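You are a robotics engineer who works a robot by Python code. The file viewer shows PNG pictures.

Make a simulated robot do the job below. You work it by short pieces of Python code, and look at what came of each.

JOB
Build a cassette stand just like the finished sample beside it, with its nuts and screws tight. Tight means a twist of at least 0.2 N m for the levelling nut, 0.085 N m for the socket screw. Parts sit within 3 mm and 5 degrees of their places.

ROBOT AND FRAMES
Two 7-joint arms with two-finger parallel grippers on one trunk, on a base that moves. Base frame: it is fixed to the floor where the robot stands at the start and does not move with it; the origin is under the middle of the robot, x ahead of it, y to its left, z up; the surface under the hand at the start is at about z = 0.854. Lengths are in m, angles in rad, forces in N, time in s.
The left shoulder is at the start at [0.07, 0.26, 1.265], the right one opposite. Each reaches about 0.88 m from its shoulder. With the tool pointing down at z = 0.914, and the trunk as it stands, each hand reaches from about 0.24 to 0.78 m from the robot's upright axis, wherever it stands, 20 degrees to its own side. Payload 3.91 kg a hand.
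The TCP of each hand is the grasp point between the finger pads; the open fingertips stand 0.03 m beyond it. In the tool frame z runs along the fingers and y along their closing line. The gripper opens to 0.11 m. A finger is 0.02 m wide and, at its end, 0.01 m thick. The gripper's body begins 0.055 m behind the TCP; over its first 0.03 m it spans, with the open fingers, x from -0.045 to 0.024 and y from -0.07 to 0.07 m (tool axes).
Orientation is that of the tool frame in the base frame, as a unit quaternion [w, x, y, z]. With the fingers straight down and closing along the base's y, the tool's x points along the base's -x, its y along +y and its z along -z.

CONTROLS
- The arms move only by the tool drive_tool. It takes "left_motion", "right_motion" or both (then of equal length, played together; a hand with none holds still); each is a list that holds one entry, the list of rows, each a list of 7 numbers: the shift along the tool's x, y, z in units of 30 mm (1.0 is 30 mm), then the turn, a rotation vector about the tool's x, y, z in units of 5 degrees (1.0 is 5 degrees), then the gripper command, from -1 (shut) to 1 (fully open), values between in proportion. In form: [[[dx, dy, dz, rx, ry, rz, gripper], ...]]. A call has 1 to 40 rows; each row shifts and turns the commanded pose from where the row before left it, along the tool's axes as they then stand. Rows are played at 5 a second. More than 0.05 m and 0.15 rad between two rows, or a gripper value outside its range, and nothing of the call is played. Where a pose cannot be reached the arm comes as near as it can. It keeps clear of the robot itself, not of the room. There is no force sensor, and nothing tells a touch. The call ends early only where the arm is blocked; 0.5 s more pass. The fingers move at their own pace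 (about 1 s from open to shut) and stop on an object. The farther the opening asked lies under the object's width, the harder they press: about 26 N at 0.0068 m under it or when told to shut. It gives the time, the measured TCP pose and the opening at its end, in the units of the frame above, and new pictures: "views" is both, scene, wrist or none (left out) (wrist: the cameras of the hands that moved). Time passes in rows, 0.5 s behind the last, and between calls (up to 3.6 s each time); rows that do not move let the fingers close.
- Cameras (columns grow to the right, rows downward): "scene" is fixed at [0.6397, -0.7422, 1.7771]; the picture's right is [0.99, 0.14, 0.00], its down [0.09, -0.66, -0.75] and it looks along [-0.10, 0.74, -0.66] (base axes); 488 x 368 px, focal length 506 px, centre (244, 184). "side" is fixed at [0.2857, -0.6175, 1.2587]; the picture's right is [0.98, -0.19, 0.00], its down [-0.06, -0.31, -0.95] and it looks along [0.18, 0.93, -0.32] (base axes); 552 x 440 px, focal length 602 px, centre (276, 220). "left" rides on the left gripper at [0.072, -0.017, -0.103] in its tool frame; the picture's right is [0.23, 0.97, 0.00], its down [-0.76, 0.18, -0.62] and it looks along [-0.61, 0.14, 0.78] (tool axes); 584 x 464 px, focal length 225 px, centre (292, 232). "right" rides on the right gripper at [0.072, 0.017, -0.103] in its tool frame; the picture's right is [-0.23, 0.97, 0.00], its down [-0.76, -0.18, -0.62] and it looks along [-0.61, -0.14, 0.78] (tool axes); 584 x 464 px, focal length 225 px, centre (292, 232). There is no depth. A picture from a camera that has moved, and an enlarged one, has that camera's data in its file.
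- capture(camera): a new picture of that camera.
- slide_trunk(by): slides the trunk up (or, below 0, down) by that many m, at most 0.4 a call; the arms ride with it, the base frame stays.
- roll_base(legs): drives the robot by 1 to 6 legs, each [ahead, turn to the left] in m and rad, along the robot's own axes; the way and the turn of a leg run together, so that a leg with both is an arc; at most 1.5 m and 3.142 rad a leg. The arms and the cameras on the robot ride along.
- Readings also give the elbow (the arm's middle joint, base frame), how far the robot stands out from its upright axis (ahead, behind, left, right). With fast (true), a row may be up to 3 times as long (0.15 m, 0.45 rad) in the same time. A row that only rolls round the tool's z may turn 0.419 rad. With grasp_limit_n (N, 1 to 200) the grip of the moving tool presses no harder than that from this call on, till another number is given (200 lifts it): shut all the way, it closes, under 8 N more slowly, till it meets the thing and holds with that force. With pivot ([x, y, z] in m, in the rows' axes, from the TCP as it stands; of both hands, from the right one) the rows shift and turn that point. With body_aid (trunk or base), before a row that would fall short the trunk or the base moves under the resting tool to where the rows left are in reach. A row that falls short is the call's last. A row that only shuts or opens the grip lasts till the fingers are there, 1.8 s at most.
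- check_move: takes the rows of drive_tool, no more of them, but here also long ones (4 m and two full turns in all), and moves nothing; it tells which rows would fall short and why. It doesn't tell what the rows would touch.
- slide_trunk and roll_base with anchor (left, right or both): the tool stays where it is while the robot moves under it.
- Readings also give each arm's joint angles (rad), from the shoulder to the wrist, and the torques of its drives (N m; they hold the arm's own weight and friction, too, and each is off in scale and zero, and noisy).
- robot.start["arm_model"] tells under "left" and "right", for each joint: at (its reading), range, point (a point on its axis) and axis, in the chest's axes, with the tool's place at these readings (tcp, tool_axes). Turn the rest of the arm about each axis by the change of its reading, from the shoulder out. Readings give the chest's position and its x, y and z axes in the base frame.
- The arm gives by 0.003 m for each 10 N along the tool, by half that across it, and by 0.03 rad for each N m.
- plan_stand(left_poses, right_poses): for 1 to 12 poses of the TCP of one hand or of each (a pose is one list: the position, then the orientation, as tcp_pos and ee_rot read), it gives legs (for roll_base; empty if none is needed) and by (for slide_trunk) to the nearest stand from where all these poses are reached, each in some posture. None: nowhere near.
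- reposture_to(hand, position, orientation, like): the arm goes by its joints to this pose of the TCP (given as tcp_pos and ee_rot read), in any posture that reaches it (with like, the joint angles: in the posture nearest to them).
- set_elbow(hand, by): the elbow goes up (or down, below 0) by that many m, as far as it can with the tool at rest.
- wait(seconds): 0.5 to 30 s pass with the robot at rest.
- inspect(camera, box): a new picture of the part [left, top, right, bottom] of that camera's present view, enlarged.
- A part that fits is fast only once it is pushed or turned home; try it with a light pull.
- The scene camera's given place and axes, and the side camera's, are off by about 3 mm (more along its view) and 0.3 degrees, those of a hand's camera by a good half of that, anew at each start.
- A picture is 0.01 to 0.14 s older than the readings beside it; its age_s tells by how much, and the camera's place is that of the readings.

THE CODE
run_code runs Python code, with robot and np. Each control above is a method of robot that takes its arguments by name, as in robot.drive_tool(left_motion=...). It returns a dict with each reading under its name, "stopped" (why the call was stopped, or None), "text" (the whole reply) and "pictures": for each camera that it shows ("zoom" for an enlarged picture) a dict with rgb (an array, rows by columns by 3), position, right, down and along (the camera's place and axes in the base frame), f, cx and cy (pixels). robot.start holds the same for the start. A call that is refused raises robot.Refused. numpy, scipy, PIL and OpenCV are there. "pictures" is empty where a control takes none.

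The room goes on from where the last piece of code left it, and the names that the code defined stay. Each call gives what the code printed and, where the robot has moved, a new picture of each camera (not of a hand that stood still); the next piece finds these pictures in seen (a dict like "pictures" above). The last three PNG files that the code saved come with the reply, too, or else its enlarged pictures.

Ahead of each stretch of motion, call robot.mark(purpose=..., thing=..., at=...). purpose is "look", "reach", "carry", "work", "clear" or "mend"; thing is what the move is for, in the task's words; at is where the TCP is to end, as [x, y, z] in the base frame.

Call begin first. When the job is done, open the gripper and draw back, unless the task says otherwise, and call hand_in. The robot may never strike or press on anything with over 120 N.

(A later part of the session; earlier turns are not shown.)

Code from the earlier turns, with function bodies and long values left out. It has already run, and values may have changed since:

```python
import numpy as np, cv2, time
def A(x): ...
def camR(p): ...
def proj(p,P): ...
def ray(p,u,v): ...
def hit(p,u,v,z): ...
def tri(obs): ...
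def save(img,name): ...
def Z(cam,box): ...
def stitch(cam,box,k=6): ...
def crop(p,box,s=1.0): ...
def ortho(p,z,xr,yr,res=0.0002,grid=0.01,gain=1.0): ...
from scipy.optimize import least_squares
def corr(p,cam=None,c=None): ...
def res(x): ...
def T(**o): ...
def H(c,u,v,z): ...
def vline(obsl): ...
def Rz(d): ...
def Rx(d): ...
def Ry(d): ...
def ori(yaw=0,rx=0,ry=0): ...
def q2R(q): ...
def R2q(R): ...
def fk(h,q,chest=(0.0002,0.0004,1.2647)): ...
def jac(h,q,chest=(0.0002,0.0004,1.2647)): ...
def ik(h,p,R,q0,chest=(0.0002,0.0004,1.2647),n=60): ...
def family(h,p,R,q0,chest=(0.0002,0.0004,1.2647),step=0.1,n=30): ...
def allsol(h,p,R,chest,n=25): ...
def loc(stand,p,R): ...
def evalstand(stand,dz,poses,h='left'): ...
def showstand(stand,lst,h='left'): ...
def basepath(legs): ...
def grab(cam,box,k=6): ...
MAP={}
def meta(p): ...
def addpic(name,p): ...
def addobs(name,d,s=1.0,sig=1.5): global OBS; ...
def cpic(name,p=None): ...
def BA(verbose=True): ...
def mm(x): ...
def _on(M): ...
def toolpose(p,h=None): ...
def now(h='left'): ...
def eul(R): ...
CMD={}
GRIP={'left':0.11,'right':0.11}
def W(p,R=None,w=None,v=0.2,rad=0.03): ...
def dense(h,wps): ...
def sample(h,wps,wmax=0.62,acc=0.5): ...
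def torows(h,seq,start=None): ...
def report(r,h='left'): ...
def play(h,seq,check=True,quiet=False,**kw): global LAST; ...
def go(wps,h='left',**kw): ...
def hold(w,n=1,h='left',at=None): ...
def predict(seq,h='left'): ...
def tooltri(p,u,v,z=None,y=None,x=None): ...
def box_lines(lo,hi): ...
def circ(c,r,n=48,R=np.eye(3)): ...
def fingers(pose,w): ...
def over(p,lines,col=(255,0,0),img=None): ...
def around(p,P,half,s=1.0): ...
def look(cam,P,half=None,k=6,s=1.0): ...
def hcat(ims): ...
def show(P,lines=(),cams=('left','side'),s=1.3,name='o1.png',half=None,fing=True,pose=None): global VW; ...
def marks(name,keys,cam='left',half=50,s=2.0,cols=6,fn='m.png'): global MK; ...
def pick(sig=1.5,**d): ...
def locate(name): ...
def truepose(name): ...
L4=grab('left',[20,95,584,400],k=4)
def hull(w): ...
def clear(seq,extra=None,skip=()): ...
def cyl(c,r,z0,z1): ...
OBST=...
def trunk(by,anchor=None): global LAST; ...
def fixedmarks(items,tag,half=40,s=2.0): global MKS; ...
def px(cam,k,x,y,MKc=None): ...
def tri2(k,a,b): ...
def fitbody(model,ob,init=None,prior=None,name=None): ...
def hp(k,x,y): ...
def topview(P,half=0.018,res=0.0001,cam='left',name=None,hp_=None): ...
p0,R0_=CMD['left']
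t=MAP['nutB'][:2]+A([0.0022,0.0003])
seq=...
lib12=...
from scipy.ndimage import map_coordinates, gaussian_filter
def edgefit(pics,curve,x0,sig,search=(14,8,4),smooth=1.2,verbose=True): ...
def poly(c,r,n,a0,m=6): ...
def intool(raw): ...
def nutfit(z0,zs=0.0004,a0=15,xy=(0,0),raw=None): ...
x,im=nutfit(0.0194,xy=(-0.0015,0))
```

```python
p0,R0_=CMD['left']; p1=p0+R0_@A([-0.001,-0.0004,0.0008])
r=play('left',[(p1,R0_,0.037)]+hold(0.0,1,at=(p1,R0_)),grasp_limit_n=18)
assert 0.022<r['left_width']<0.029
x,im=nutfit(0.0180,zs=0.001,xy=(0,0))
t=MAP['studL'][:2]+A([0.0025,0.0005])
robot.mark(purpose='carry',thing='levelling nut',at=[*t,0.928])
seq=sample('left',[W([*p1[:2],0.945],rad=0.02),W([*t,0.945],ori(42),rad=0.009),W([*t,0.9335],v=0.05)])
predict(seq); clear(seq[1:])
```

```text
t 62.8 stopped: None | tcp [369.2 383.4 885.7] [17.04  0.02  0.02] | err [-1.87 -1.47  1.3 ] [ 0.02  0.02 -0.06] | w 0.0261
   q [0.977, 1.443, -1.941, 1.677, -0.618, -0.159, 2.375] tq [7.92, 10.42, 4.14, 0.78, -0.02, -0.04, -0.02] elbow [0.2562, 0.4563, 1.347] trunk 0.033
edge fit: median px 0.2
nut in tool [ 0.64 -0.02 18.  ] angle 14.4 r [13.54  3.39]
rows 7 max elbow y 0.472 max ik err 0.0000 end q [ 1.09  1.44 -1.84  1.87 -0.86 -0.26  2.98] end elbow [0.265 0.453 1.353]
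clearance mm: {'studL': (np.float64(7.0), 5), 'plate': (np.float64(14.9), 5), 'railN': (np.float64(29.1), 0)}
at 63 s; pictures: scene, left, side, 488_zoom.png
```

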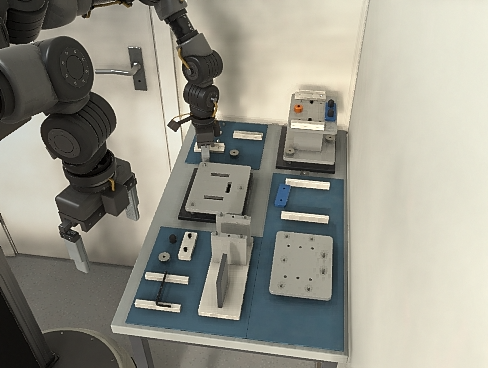

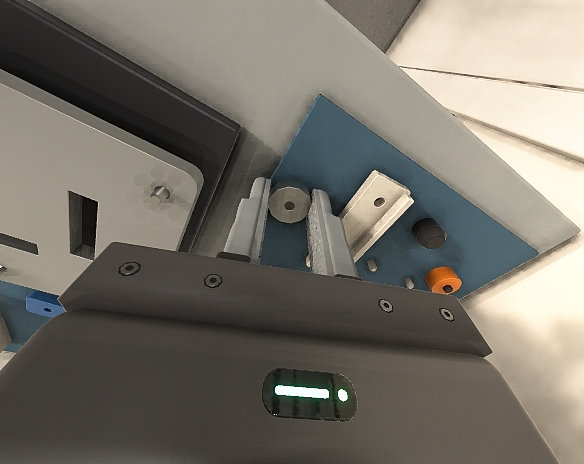

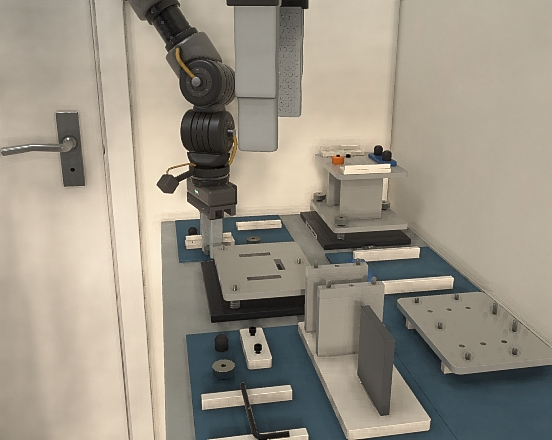

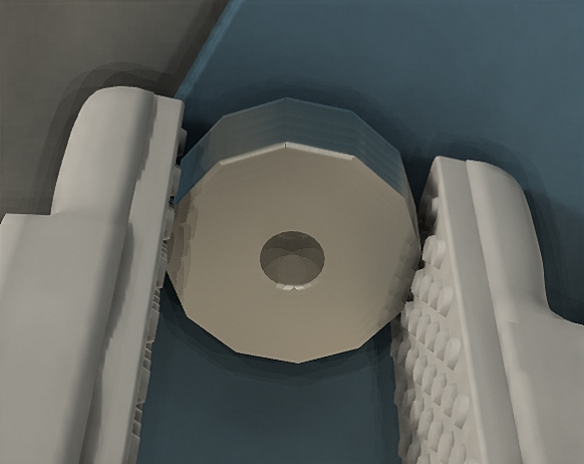

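```python
NUT=x[:3].copy()
seq=sample('left',[W([*p1[:2],0.945],rad=0.02),W([*t,0.945],ori(38),rad=0.009),W([*t,0.9325],v=0.05)])
r=play('left',seq)
marks('L12m',['studR','studF','nutA','railN1','railN2','railF1','capL','matLn','orange'],half=70,s=1.3,cols=7)
show(MAP['studL']+A([0,0,.005]),[circ(MAP['studL'],0.002)],cams=('left','side','scene'),s=1.0)
```

```text
t 65.0 stopped: None | tcp [382.4 317.4 933.2] [37.94  0.06 -0.08] | err [-1.4  -2.71  0.73] [ 0.06 -0.08 -0.06] | w 0.0261
   q [1.058, 1.436, -1.806, 1.881, -0.866, -0.276, 2.925] tq [8.31, 8.4, 5.04, 1.27, 0.1, 0.04, -0.11] elbow [0.2635, 0.4558, 1.3517] trunk 0.033
panel x offsets [0, 588, 1144]
at 65 s; pictures: scene, left, side, m.png, o1.png
```

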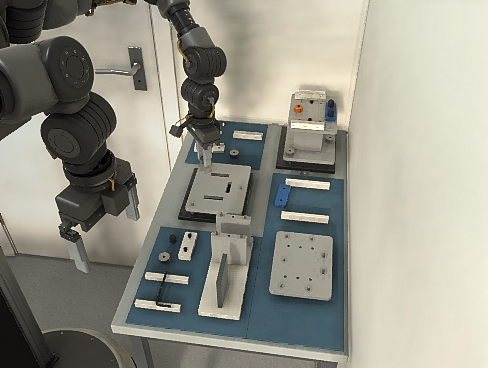

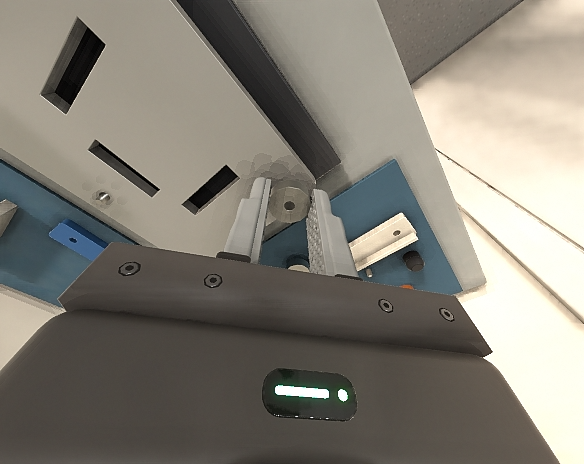

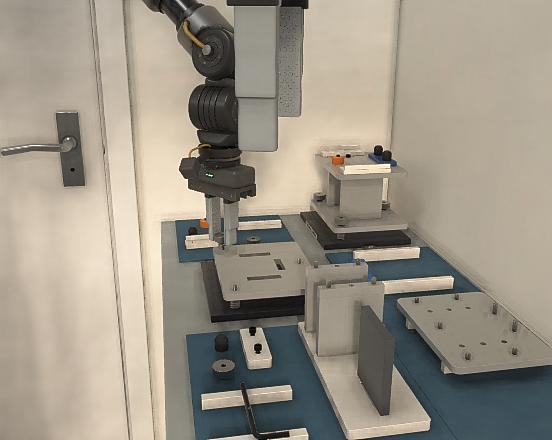

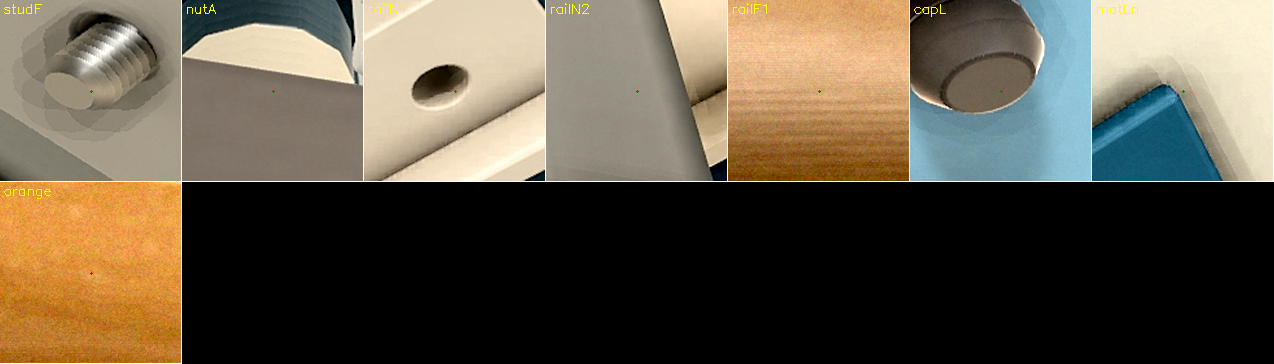

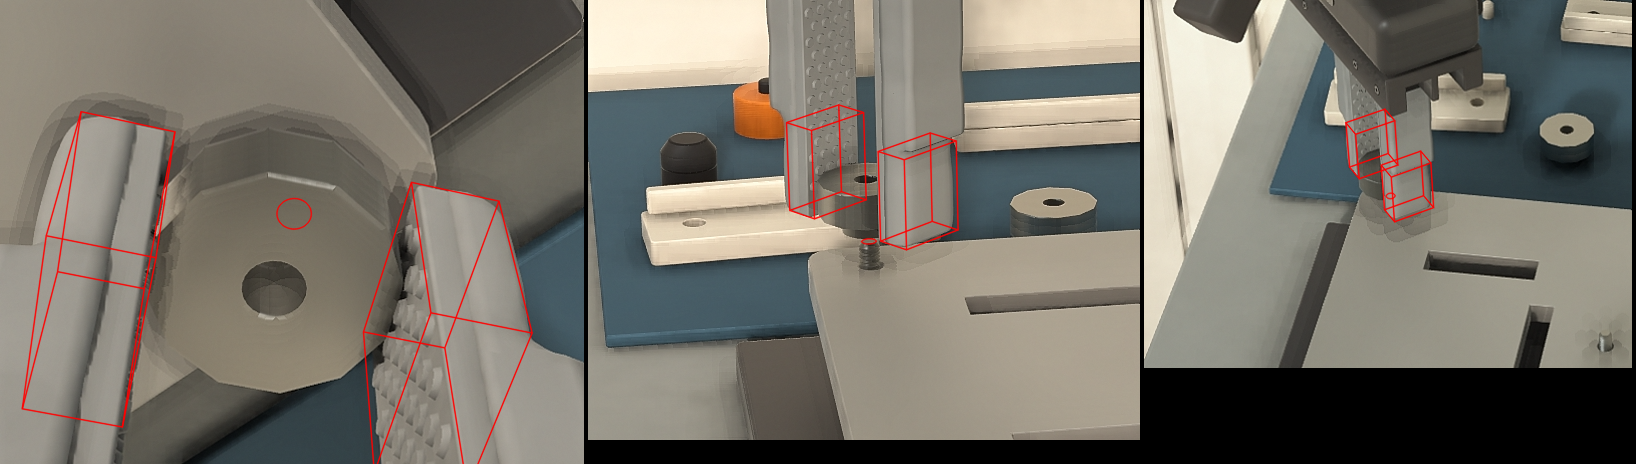

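```python
pick(studF=(68,91),railN1=(440,87)); pick(capL=(989,84),sig=2.5); pick(matLn=(1166,89),sig=4)
BA()
p,R=truepose('L12m'); x,im=nutfit(0.0180,zs=0.0005,xy=(0.0006,0)); NUT=x[:3].copy()
nb=p+R@(NUT+A([0,0,0.016])); print('true',mm(p),eul(R),'cmd',mm(CMD['left'][0]),'nut foot',mm(nb),'stud',mm(MAP['studL']))
d=corr(look('side',MAP['studL']+A([0,0,.008]),s=3)); d=around(d,MAP['studL']+A([0,0,.008]),250)
save(over(d,[circ(nb,0.007),circ(p+R@NUT,0.0034),circ(MAP['studL'],0.002)]),'o1.png')
```

```text
rms 0.41
scene [ 2.6  -1.8  -9.71] [ 0.14  -0.124  0.16 ]
side [ 0.04  0.85 -1.92] [-0.167  0.019 -0.181]
left [ 1.72 -1.95 -1.06] [-0.026 -0.006  0.007]
right [ 1.83 -0.94  0.85] [-0.05   0.14   0.157]
L9m [-0.  0. -0.] [-0.  0. -0.]
L10m [0.15 0.5  0.7 ] [-0.016  0.028 -0.017]
L11m [ 0.7   1.19 -0.26] [-0.017  0.014  0.029]
L12m [ 1.22 -0.12  0.04] [-0.005  0.031  0.026]
edge fit: median px 0.11
nut in tool [ 0.65  0.01 17.99] angle 14.4 r [13.49  3.38]
true [381.3 318.2 933.1] [37.94  0.09 -0.05] cmd [383.8 320.2 932.5] nut foot [380.8 317.9 899.1] stud [381.4 319.2 895.9]
at 65 s; pictures: o1.png
```

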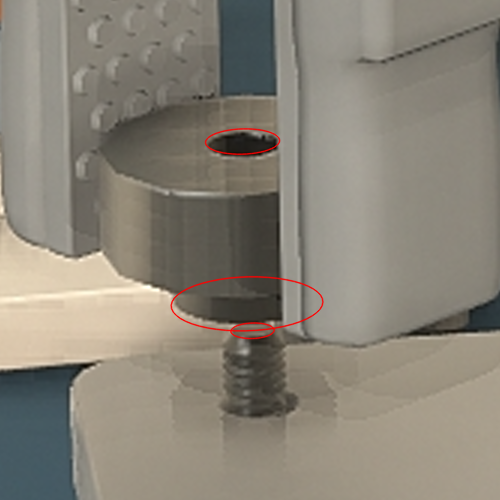

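```python
p0,R0_=CMD['left']; c=p0+A([0.0005,0.0011,0])
r=go([W(c-A([0,0,0.002]),v=0.01,rad=0.0005),W(c-A([0,0,0.0062]),v=0.01)])
def nutside(stud,name='o1.png',zs=(0.8885,0.8959,0.9043),extra=[]):
    c=MAP[stud]; d=corr(look('side',c+A([0,0,.008]),s=3)); d=around(d,c+A([0,0,.008]),230)
    im=over(d,[circ([*c[:2],0.9043],0.0034),circ([*c[:2],0.8885],0.0036)])
    save(hcat([im]+extra),name); return d
x,im=nutfit(0.0180,zs=0.001,xy=(0.0006,0))
d=nutside('studL',extra=[im])
```

```text
t 66.3 stopped: None | tcp [381.  319.5 927.5] [37.91  0.15 -0.06] | err [-3.31 -1.77  1.2 ] [ 0.15 -0.06 -0.09] | w 0.0261
   q [1.045, 1.429, -1.81, 1.866, -0.848, -0.272, 2.915] tq [7.94, 9.58, 4.54, 1.23, -0.04, -0.12, -0.1] elbow [0.2679, 0.4528, 1.3486] trunk 0.033
edge fit: median px 0.12
nut in tool [ 0.71 -0.01 17.96] angle 14.0 r [13.5   3.38]
at 66 s; pictures: scene, left, side, o1.png
```

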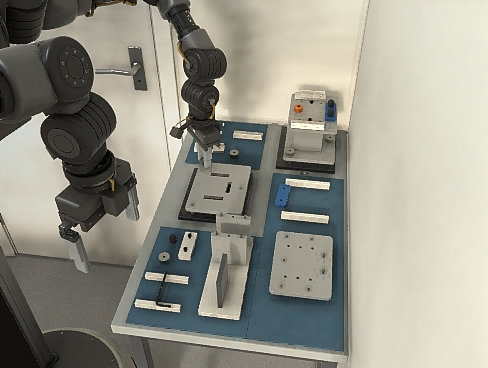

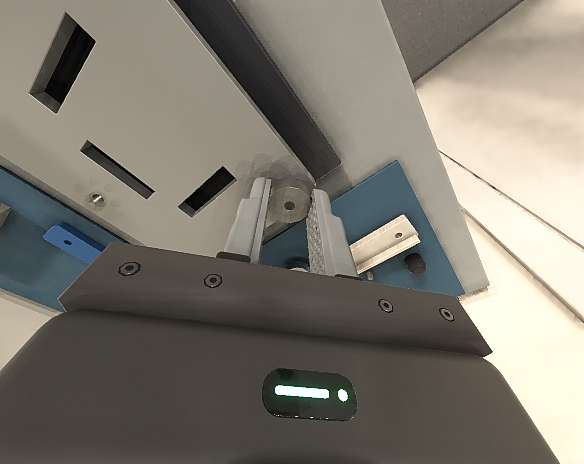

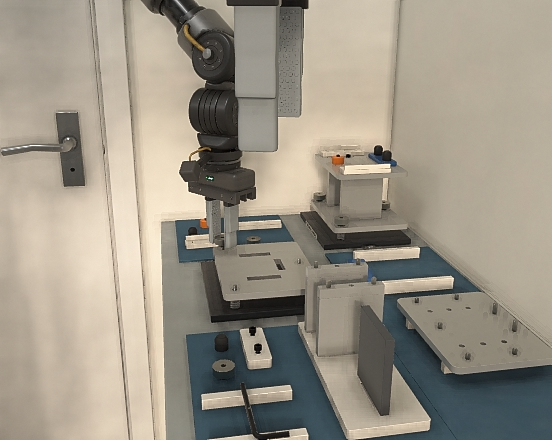

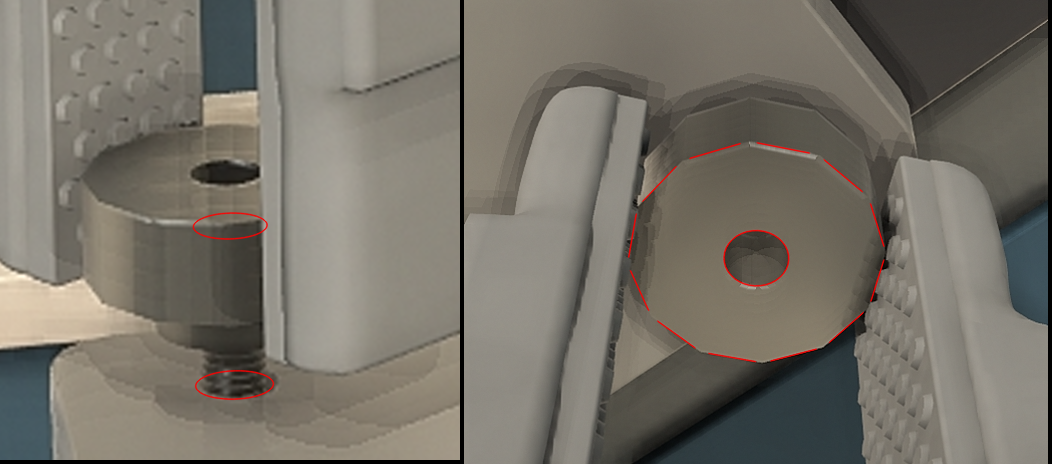

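```python
def turnseq(deg,dz=0.0,piv=(0,0),step=20.0,w=None,start=None,dxy=(0,0)):
    """deg>0: clockwise seen from above, about the vertical through the tool point piv"""
    p,R=start or CMD['left']; w=GRIP['left'] if w is None else w
    pv=A([piv[0],piv[1],0.03]); c=p+R@pv
    n=int(np.ceil(abs(deg)/step))+1; inc=np.ones(n); 
    if n>2: inc[0]=inc[-1]=0.5
    f=np.cumsum(inc)/inc.sum(); out=[]
    for a in f:
        Rn=R@Rz(deg*a); out.append((c-Rn@pv+A([dxy[0],dxy[1],dz])*a,Rn,w))
    return out
seq=turnseq(325,dz=-0.0014,piv=(0.0007,0),step=17)
predict(seq)
print(robot.check_move(left_motion=[torows('left',seq)])['text'])
robot.mark(purpose='work',thing='levelling nut',at=list(seq[-1][0]))
r=play('left',seq,fast=True)
x,im=nutfit(0.0180,zs=0.001,xy=(0.0006,0))
d=nutside('studL',extra=[im])
```

```text
rows 21 max elbow y 0.452 max ik err 0.0000 end q [ 1.23  1.41 -2.04  1.85 -0.79 -0.25 -2.76] end elbow [0.274 0.448 1.355]
every row is in reach
t 70.9 stopped: None | tcp [382.1 319.  925.8] [72.8  -0.3   0.02] | err [-1.79 -2.47  0.91] [-0.3   0.02 -0.2 ] | w 0.0261
   q [1.232, 1.419, -2.035, 1.866, -0.803, -0.257, -2.747] tq [9.24, 7.93, 5.43, -0.14, -0.11, -0.72, -0.09] elbow [0.2729, 0.4471, 1.3565] trunk 0.033
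edge fit: median px 0.05
nut in tool [ 0.74 -0.06 17.98] angle 14.4 r [13.45  3.37]
at 71 s; pictures: scene, left, side, o1.png
```

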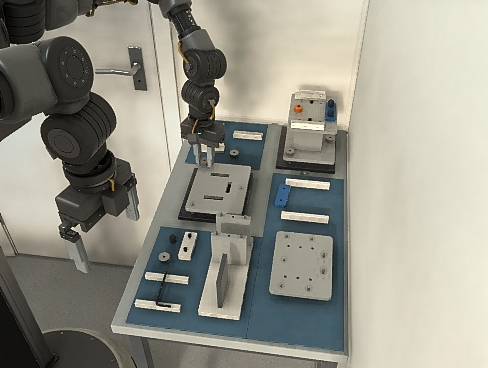

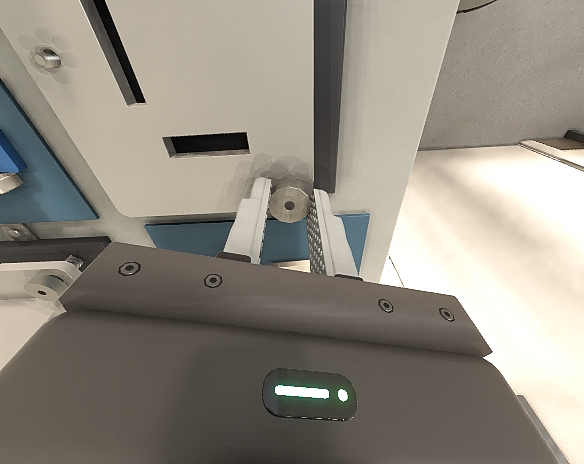

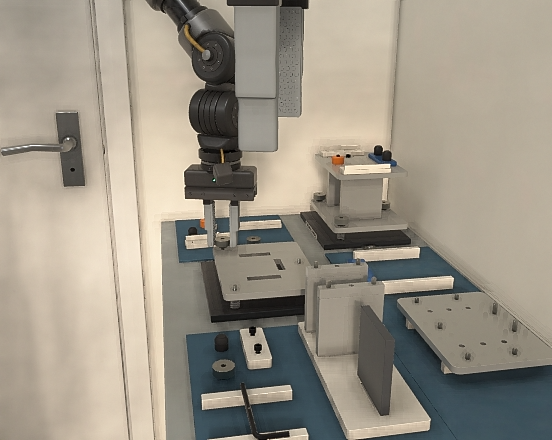

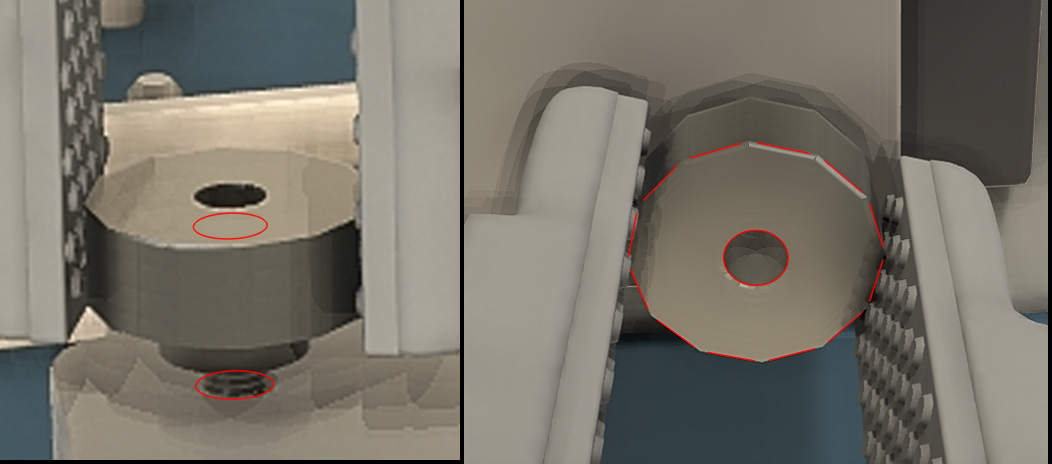

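```python
seq=turnseq(10,piv=(0.0007,0),step=20)
r=play('left',seq+hold(0.036,1,at=seq[-1][:2]))
x,im=nutfit(0.0185,zs=0.002,xy=(0.0006,0))
d=nutside('studL',extra=[im])
```

```text
t 71.9 stopped: None | tcp [382.1 321.4 926.6] [63.05 -0.09  0.06] | err [-1.92 -0.07  1.67] [-0.09  0.06  0.05] | w 0.0362
   q [1.23, 1.419, -2.033, 1.862, -0.803, -0.255, -2.922] tq [9.0, 5.47, 4.89, 1.23, 0.13, 0.05, -0.08] elbow [0.2729, 0.4471, 1.3565] trunk 0.033
edge fit: median px 0.09
nut in tool [ 2.16 -0.38 18.44] angle 14.2 r [13.54  3.4 ]
at 72 s; pictures: scene, left, side, o1.png
```

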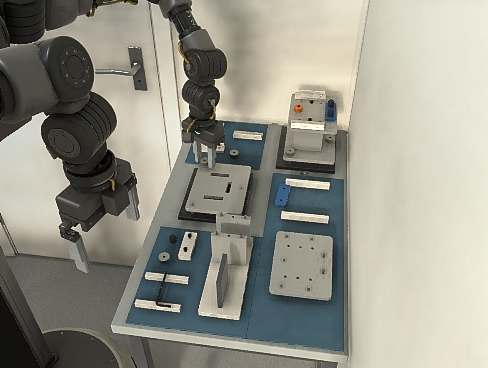

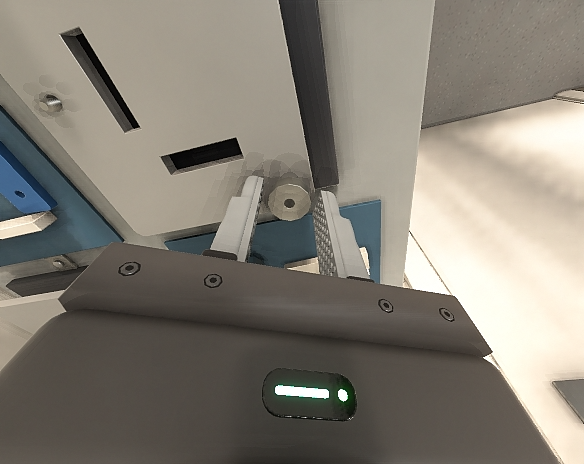

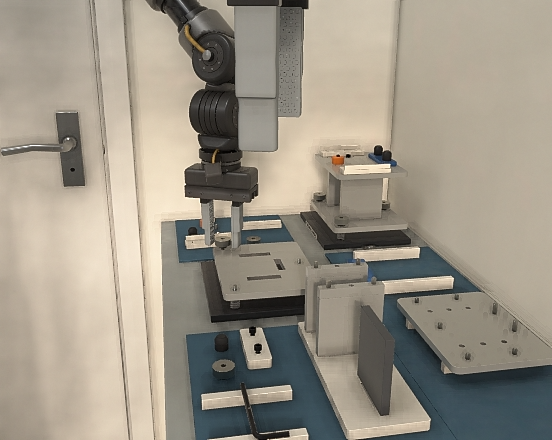

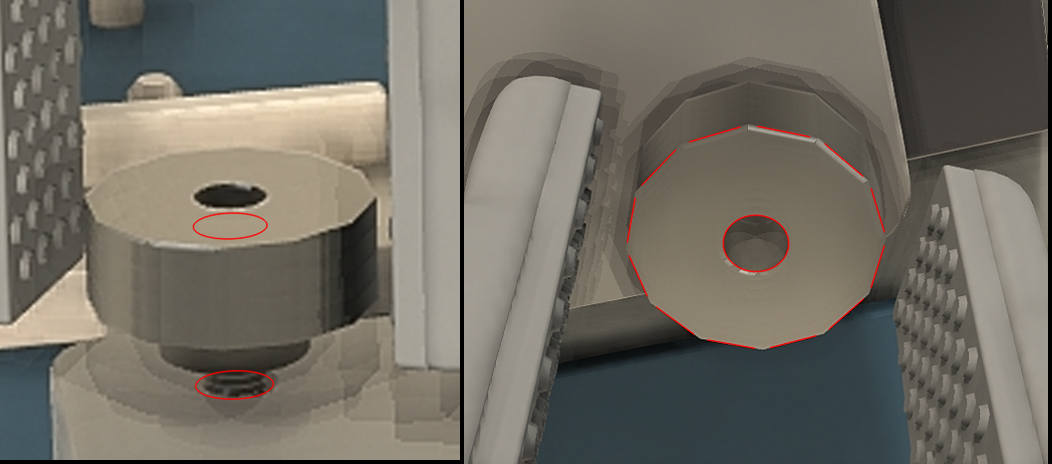

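```python
lib13=r'''
def nutz(stud,z0):
    c=MAP[stud]; d=corr(look('side',A([*c[:2],z0])))
    u,v=proj(d,A([*c[:2],z0])); g=d['rgb'].astype(float).mean(2)
    # dark ellipse of the bore
    best=None
    yy,xx=np.mgrid[:g.shape[0],:g.shape[1]]
    k=cv2.getStructuringElement(cv2.MORPH_ELLIPSE,(21,7)).astype(float); k/=k.sum()
    K=cv2.getStructuringElement(cv2.MORPH_ELLIPSE,(37,15)).astype(float); K/=K.sum()
    s=cv2.filter2D(g,-1,K)-cv2.filter2D(g,-1,k); s[(abs(xx-u)>5)|(abs(yy-v)>14)]=-1e9
    v1,u1=np.unravel_index(s.argmax(),s.shape)
    o,dd=ray(d,u1+.5,v1+.5); P=o+dd*(c[1]-o[1])/dd[1]
    x=edgefit([d],lambda x:[circ([x[0],c[1],x[1]],0.0034,40)],[P[0],P[2]],[.001,.001],search=(2.5,1.5),smooth=0.7,verbose=False)
    return x[1]
def rewind(deg,off,dz=0.0,w=0.036):
    p,R=CMD['left']; d=R@A([off[0],off[1],0])
    return play('left',turnseq(-deg,dz=dz,step=24,w=w,dxy=d[:2]),fast=True,quiet=True)
def stroke(deg,dz,force,piv=(0,0),step=22):
    play('left',hold(0.0,1),grasp_limit_n=force,quiet=True)
    return play('left',turnseq(deg,dz=dz,piv=piv,step=step),fast=True)
'''
open('lib13.py','w').write(lib13); exec(lib13)
z=nutz('studL',0.9073); print('nut top',z)
r=rewind(330,x[:2],dz=-0.0005); report(r)
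x,im0=nutfit(0.018,zs=0.002,xy=(0,0))
assert np.linalg.norm(x[:2])<0.002
r=stroke(330,-0.0009,9,piv=(x[0],0))
x,im=nutfit(0.018,zs=0.002,xy=(0,0)); z=nutz('studL',0.9063); print('nut top',z)
d=nutside('studL',extra=[im])
```

```text
nut top 0.9072120970789016
t 75.2 stopped: None | tcp [380.8 318.1 927.1] [33.25  0.12  0.2 ] | err [-2.6  -1.27  2.73] [0.12 0.2  0.25] | w 0.0362
   q [1.031, 1.422, -1.794, 1.864, -0.855, -0.272, 2.838] tq [8.71, 8.79, 5.07, 1.2, -0.06, 0.03, -0.1] elbow [0.2678, 0.4523, 1.3468] trunk 0.033
edge fit: median px 0.12
nut in tool [ 0.18  0.79 18.  ] angle 13.8 r [13.42  3.36]
t 80.2 stopped: None | tcp [382.  318.7 924.8] [62.69  0.02  0.09] | err [-1.32 -0.75  1.3 ] [ 0.02  0.09 -0.31] | w 0.0246
   q [1.211, 1.41, -2.021, 1.861, -0.801, -0.262, -2.922] tq [9.32, 4.55, 5.26, 2.79, 0.55, 0.97, -0.1] elbow [0.2748, 0.447, 1.3528] trunk 0.033
edge fit: median px 0.16
nut in tool [ 0.63 -0.01 17.99] angle 21.6 r [13.48  3.38]
nut top 0.9062871685829591
at 80 s; pictures: scene, left, side, o1.png
```

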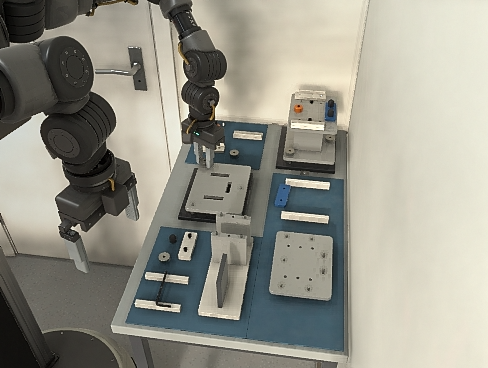

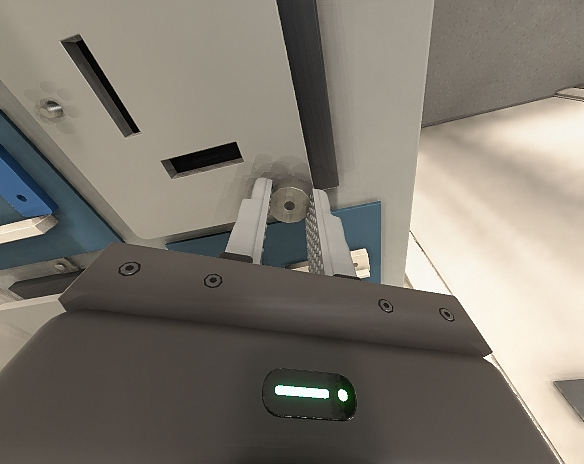

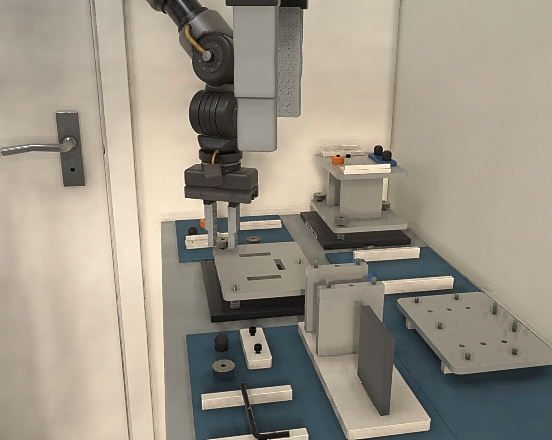

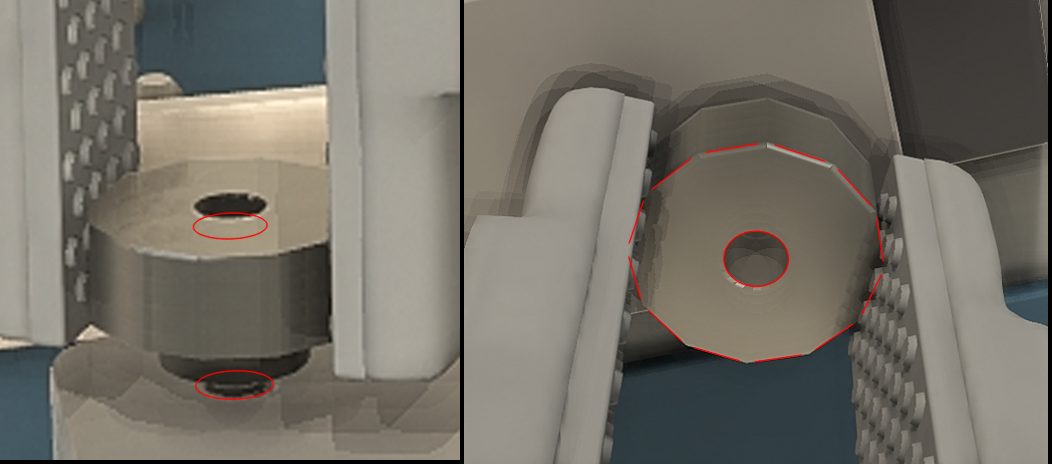

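```python
print(mm(MAP['sNutR']),mm(MAP['sNutL']))
def cycle(stud,z,deg=330,force=9,back=330):
    play('left',hold(0.036,1),quiet=True)
    x,_=nutfit(0.018,zs=0.002,xy=(0,0),a0=ANG[0])
    rewind(back,0.6*x[:2]+A([0,0]))
    x,_=nutfit(0.018,zs=0.002,xy=(0,0),a0=(x[3]+back)%30); a0=x[3]
    assert np.linalg.norm(x[:2])<0.0025
    stroke(deg,-deg/360*0.001,force,piv=(x[0],0))
    x,im=nutfit(0.018,zs=0.002,xy=(0,0),a0=a0); ANG[0]=x[3]%30
    z2=nutz(stud,z-deg/360*0.001); print('nut top %.2f advance %.2f'%(z2*1000,(z-z2)*1000))
    return z2,im
ANG=[21.6]
z,im=cycle('studL',z)
if z>0.9051: z,im=cycle('studL',z)
d=nutside('studL',extra=[im])
```

```text
[611.7 397.6 904.1] [613.  558.3 904.2]
edge fit: median px 0.1
nut in tool [-1.4   0.88 17.39] angle 22.0 r [13.44  3.37]
edge fit: median px 0.14
nut in tool [ 0.41 -1.17 18.01] angle 22.5 r [13.48  3.37]
t 89.2 stopped: None | tcp [381.9 317.2 924. ] [62.7  -0.22 -0.17] | err [-1.22 -3.31  1.4 ] [-0.22 -0.17 -0.3 ] | w 0.0246
   q [1.21, 1.414, -2.032, 1.862, -0.78, -0.264, -2.929] tq [6.51, 8.18, 2.82, 0.52, -1.01, -0.32, -0.05] elbow [0.2734, 0.4456, 1.3559] trunk 0.033
edge fit: median px 0.57
nut in tool [-0.41 -0.18 16.66] angle 22.4 r [13.43  3.37]
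nut top 905.42 advance 0.87
edge fit: median px 0.11
nut in tool [ 0.17 -1.42 17.92] angle 7.6 r [13.56  3.38]
edge fit: median px 0.1
nut in tool [-0.03  0.54 17.61] angle 7.0 r [13.51  3.39]
t 98.1 stopped: None | tcp [381.9 319.2 922.4] [62.72  0.14 -0.21] | err [-1.9  -0.86  0.78] [ 0.14 -0.21 -0.28] | w 0.0248
   q [1.239, 1.407, -2.061, 1.857, -0.785, -0.265, -2.922] tq [9.0, 4.6, 5.31, 3.16, 0.47, 0.78, -0.11] elbow [0.2799, 0.4476, 1.3532] trunk 0.033
edge fit: median px 0.53
nut in tool [ 0.68  0.14 17.98] angle 8.0 r [13.6   3.41]
nut top 904.53 advance 0.89
at 98 s; pictures: scene, side, o1.png
```

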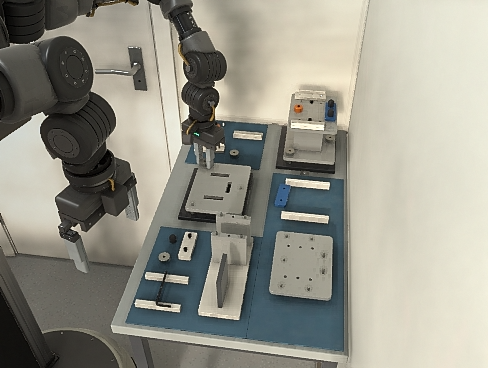

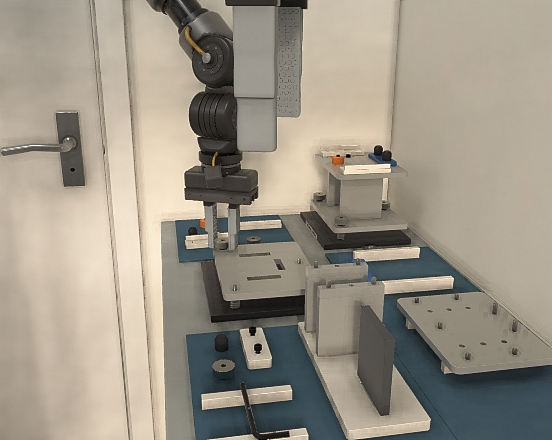

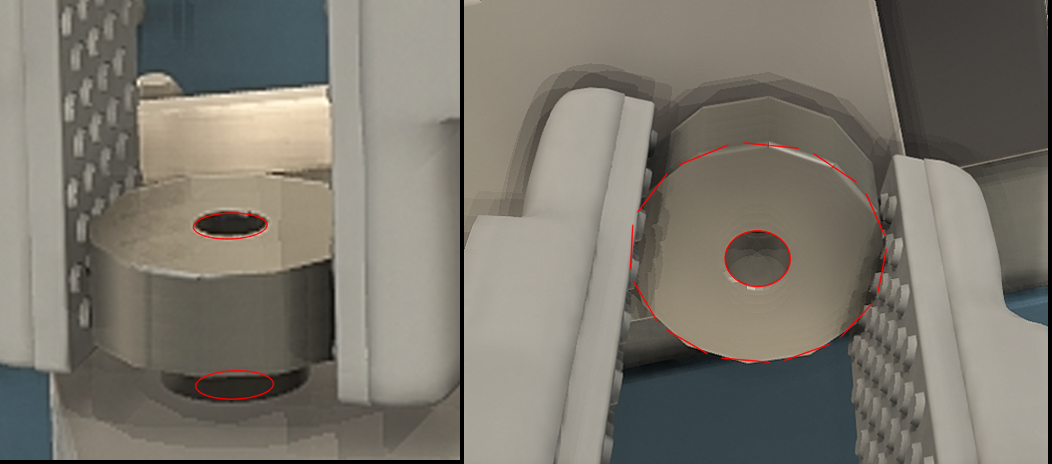

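```python
def nutfit2(z0=0.018,zs=0.002,xy=(0,0),verbose=True):
    raw=Z('left',[241,163,338,240]); raw['cam']='left'; q=intool(raw)
    cv=lambda x:poly(x[:3],0.0135,12,x[3])+[circ(x[:3],0.00338,36)]
    x=edgefit([q],lambda x:[circ([x[0],x[1],z0],0.00338,36),circ([x[0],x[1],z0],0.0133,48)],list(xy),[.003,.003],search=(22,10,5),verbose=False)
    g=gaussian_filter(np.sqrt(q['rgb'].astype(float).mean(2)+8),1.0); G=np.hypot(*np.gradient(g))
    def score(y):
        uv=proj(q,np.vstack(poly(y[:3],0.0135,12,y[3],8)))-0.5; return np.sqrt(map_coordinates(G,[uv[:,1],uv[:,0]],order=1)).mean()
    C=[edgefit([q],cv,[x[0],x[1],z0,a],[.002,.002,zs,8],search=(6,4,3),verbose=False) for a in(0,10,20)]
    y=max(C,key=score); y[3]%=30
    if verbose: print('nut in tool',np.round(y[:3]*1000,2),'angle',round(y[3],1))
    return y,over(q,cv(y))
play('left',hold(0.036,1),quiet=True)
x,_=nutfit2()
rewind(270,0.6*x[:2])
x,_=nutfit2(); assert np.linalg.norm(x[:2])<0.0025
r=stroke(90,-0.00025,18,piv=(x[0],0)); x,im=nutfit2(); tot=90
print('z',nutz('studL',0.9043))
while tot<250 and r['left_joint torques'][6]>-0.25:
    r=play('left',turnseq(15,dz=-0.00004,piv=(x[0],0),step=15)); tot+=15
    x,im=nutfit2(); print(tot,'z %.2f'%(1000*nutz('studL',0.9042)))
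d=nutside('studL',extra=[im])
```

```text
nut in tool [-1.12  1.   17.01] angle 22.5
nut in tool [-0.88 -1.02 16.58] angle 22.6
t 105.0 stopped: None | tcp [382.1 319.6 922.2] [-116.95   -0.04    0.2 ] | err [-2.64 -1.69  0.79] [-0.04  0.2   0.05] | w 0.0246
   q [1.11, 1.417, -1.901, 1.854, -0.822, -0.264, 0.213] tq [9.38, 9.37, 5.52, -0.19, 0.0, -0.91, -0.09] elbow [0.2716, 0.4481, 1.3477] trunk 0.033
nut in tool [-0.6   0.03 17.37] angle 22.5
z 0.9042899724306014
t 105.8 stopped: None | tcp [383.2 319.2 921.3] [-131.68   -0.06    0.26] | err [-1.68 -2.05 -0.05] [-0.06  0.26  0.32] | w 0.0246
   q [1.169, 1.412, -1.97, 1.852, -0.808, -0.258, -0.04] tq [9.54, 8.2, 5.61, -0.52, 0.07, -0.93, -0.08] elbow [0.2742, 0.4489, 1.3526] trunk 0.033
nut in tool [-1.88  0.61 19.41] angle 22.6
105 z 904.24
t 106.5 stopped: None | tcp [382.4 320.  922.2] [-146.99   -0.05    0.11] | err [-2.76 -0.88  0.9 ] [-0.05  0.11  0.01] | w 0.0246
   q [1.166, 1.414, -1.969, 1.854, -0.806, -0.262, -0.307] tq [9.2, 8.17, 5.4, -0.19, 0.0, -1.15, -0.04] elbow [0.2742, 0.4489, 1.3526] trunk 0.033
nut in tool [-1.37  0.42 18.77] angle 14.1
120 z 904.21
t 107.2 stopped: None | tcp [383.8 319.9 922.1] [-161.63   -0.13    0.31] | err [-1.56 -0.58  0.83] [-0.12  0.31  0.37] | w 0.0246
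   q [1.166, 1.41, -1.965, 1.852, -0.813, -0.257, -0.562] tq [11.48, 8.47, 6.68, -0.06, 0.31, -1.02, -0.06] elbow [0.2767, 0.4481, 1.3491] trunk 0.033
nut in tool [-2.62  0.85 20.67] angle 21.4
135 z 900.06
t 107.9 stopped: None | tcp [383.4 318.6 922.8] [-177.12    0.03    0.28] | err [-2.05 -1.27  1.58] [ 0.03  0.28 -0.12] | w 0.0246
   q [1.162, 1.41, -1.962, 1.852, -0.812, -0.26, -0.831] tq [9.99, 7.66, 5.84, 0.54, 0.48, -0.83, -0.1] elbow [0.2767, 0.4481, 1.3491] trunk 0.033
nut in tool [-0.71  0.04 17.44] angle 22.0
150 z 906.36
t 108.7 stopped: None | tcp [383.2 318.9 922.2] [168.17   0.08   0.27] | err [-2.27 -0.76  1.03] [0.08 0.27 0.17] | w 0.0246
   q [1.161, 1.41, -1.96, 1.854, -0.813, -0.262, -1.086] tq [9.76, 7.16, 6.03, 0.27, 0.18, -0.78, -0.08] elbow [0.2767, 0.4481, 1.3491] trunk 0.033
nut in tool [-0.77  0.04 17.52] angle 22.1
165 z 906.46
t 109.4 stopped: None | tcp [382.8 318.7 921.6] [152.95   0.3    0.15] | err [-2.56 -0.79  0.4 ] [ 0.3   0.15 -0.05] | w 0.0246
   q [1.21, 1.403, -2.023, 1.852, -0.798, -0.26, -1.346] tq [10.4, 6.3, 6.09, 0.34, 0.36, -0.71, -0.03] elbow [0.2755, 0.4455, 1.3518] trunk 0.033
nut in tool [-0.62 -0.   17.23] angle 21.0
180 z 904.07
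t 110.1 stopped: None | tcp [383.2 316.4 922.4] [137.95   0.18   0.16] | err [-2.09 -2.97  1.26] [ 0.18  0.16 -0.05] | w 0.0246
   q [1.208, 1.403, -2.021, 1.852, -0.798, -0.26, -1.609] tq [10.11, 6.9, 5.91, -0.19, 0.14, -1.04, -0.04] elbow [0.2755, 0.4455, 1.3518] trunk 0.033
nut in tool [-0.69  0.03 17.36] angle 23.5
195 z 903.77
t 110.8 stopped: None | tcp [382.4 317.  922.4] [122.85   0.28   0.22] | err [-2.77 -2.19  1.26] [ 0.28  0.22 -0.15] | w 0.0246
   q [1.206, 1.403, -2.019, 1.857, -0.799, -0.265, -1.868] tq [10.83, 6.84, 6.55, -0.11, 0.52, -0.71, -0.12] elbow [0.2756, 0.449, 1.3521] trunk 0.033
nut in tool [-0.69  0.03 17.36] angle 23.0
210 z 903.98
t 111.6 stopped: None | tcp [381.8 317.2 920.8] [108.19   0.16   0.06] | err [-3.25 -1.97 -0.24] [0.16 0.06 0.19] | w 0.0246
   q [1.204, 1.405, -2.018, 1.859, -0.798, -0.267, -2.124] tq [10.11, 6.57, 6.31, 0.61, 0.24, -0.4, -0.08] elbow [0.2773, 0.4519, 1.3509] trunk 0.033
nut in tool [-0.8   0.03 17.51] angle 22.9
225 z 903.96
t 112.3 stopped: None | tcp [381.9 318.4 921.2] [93.34  0.21  0.  ] | err [-2.86 -0.73  0.14] [0.21 0.   0.34] | w 0.0246
   q [1.201, 1.405, -2.016, 1.857, -0.798, -0.267, -2.386] tq [10.82, 7.34, 6.89, 0.31, 0.56, -0.74, -0.04] elbow [0.2773, 0.4519, 1.3509] trunk 0.033
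nut in tool [-0.82  0.05 17.54] angle 22.8
240 z 903.88
t 113.0 stopped: None | tcp [381.9 317.7 922. ] [77.82  0.18  0.07] | err [-2.71 -1.47  1.06] [ 0.18  0.07 -0.18] | w 0.0246
   q [1.26, 1.401, -2.087, 1.859, -0.782, -0.264, -2.649] tq [11.16, 5.73, 6.16, 0.1, 0.17, -0.84, -0.12] elbow [0.2786, 0.4465, 1.3537] trunk 0.033
nut in tool [-0.8   0.05 17.52] angle 22.6
255 z 903.81
at 113 s; pictures: scene, left, side, o1.png
```

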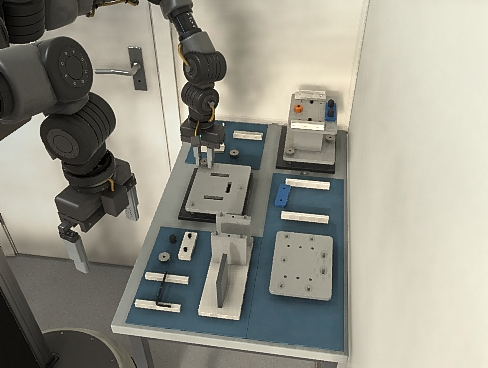

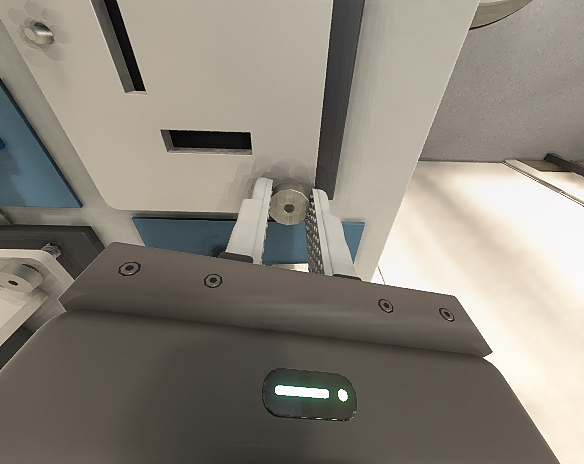

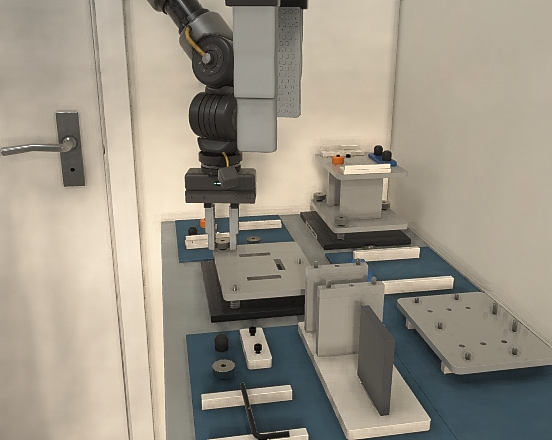

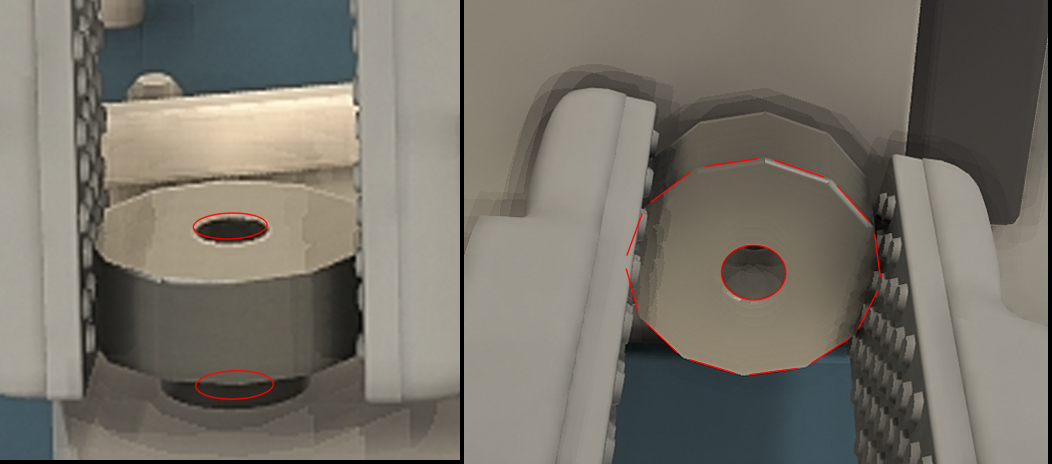

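```python
play('left',hold(0.036,1),quiet=True)
x,_=nutfit2(zs=0.0007,z0=0.0175)
rewind(315,0.6*x[:2])
x,_=nutfit2(zs=0.0007,z0=0.0175); assert np.linalg.norm(x[:2])<0.0025
r=stroke(40,-0.0001,18,piv=(x[0],0)); x,im=nutfit2(zs=0.0007,z0=0.0175); tot=40
while tot<310 and r['left_joint torques'][6]>-0.22 and r['left_width']<0.0252:
    r=play('left',turnseq(30,dz=-0.00008,piv=(x[0],0),step=15),quiet=True,fast=True); tot+=30
    print(tot,r['left_joint torques'],r['left_width'],'z %.2f'%(1000*nutz('studL',0.9037)))
report(r); x,im=nutfit2(zs=0.0007,z0=0.0175)
d=nutside('studL',extra=[im])
```

```text
nut in tool [-0.77  2.28 17.99] angle 22.2
nut in tool [ 0.95 -0.86 18.32] angle 7.0
t 119.2 stopped: None | tcp [383.2 318.7 922.3] [-7.08  0.09  0.01] | err [-0.29 -0.53  1.42] [ 0.09  0.01 -0.08] | w 0.0244
   q [1.073, 1.415, -1.859, 1.857, -0.827, -0.276, 2.131] tq [8.51, 8.2, 5.21, 2.29, 0.14, 0.5, -0.12] elbow [0.2698, 0.4528, 1.3458] trunk 0.033
nut in tool [ 0.62  0.03 18.  ] angle 8.6
70 [7.82, 9.48, 4.48, 2.0, -0.45, 0.11, -0.28] 0.0244 z 901.80
t 120.2 stopped: None | tcp [381.4 319.  922. ] [-36.57  -0.15  -0.17] | err [-1.97  0.08  1.18] [-0.15 -0.17  0.43] | w 0.0244
   q [1.065, 1.419, -1.852, 1.857, -0.824, -0.276, 1.614] tq [7.82, 9.48, 4.48, 2.0, -0.45, 0.11, -0.28] elbow [0.2705, 0.4503, 1.3472] trunk 0.033
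nut in tool [ 0.77 -0.01 17.63] angle 7.6
at 120 s; pictures: scene, left, side, o1.png
```

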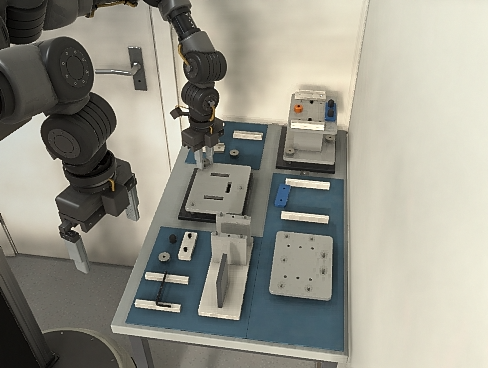

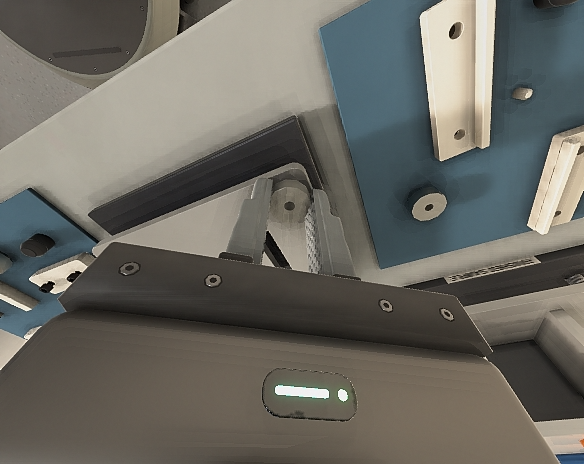

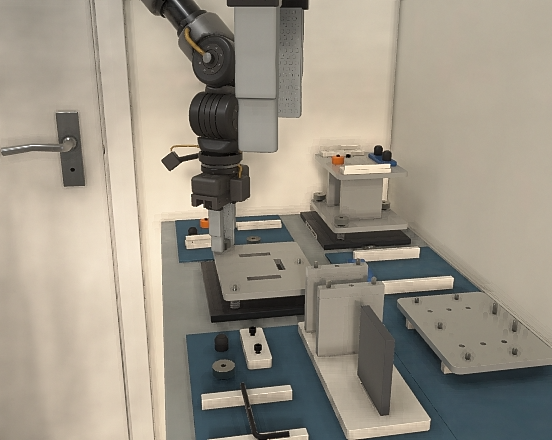

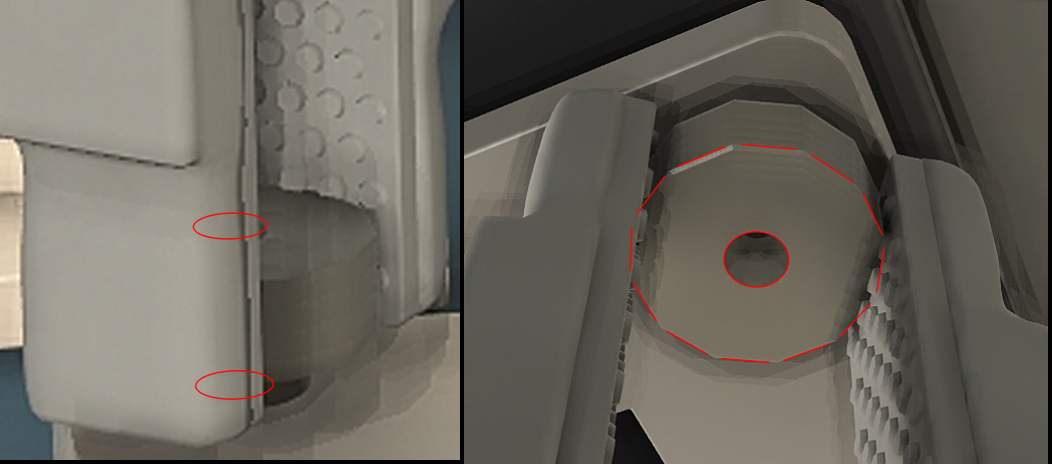

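```python
for i in range(4):
    r=play('left',turnseq(10,piv=(x[0],0),step=15)); tot+=10
    x,im=nutfit2(zs=0.0007,z0=0.0175)
    if r['left_joint torques'][6]<-0.46 or r['left_width']>0.0252: break
save(im,'o1.png')
```

```text
t 120.9 stopped: None | tcp [381.5 319.1 922.4] [-46.45   0.23  -0.17] | err [-1.79  0.29  1.63] [ 0.23 -0.17  0.55] | w 0.0248
   q [1.061, 1.417, -1.85, 1.859, -0.824, -0.278, 1.442] tq [7.66, 7.93, 4.25, 2.95, 0.04, 0.52, -0.3] elbow [0.2705, 0.4503, 1.3472] trunk 0.033
nut in tool [ 0.33  0.04 17.73] angle 6.0
t 121.8 stopped: None | tcp [382.2 319.3 923.2] [-56.69   0.34   0.03] | err [-1.07  0.51  2.38] [0.34 0.03 0.31] | w 0.0256
   q [1.063, 1.414, -1.847, 1.855, -0.834, -0.278, 1.269] tq [8.99, 6.71, 4.81, 2.63, 0.12, 0.8, -0.28] elbow [0.2672, 0.4497, 1.3447] trunk 0.033
nut in tool [-0.2  -0.02 17.52] angle 25.0
at 122 s; pictures: scene, left, side, o1.png
```

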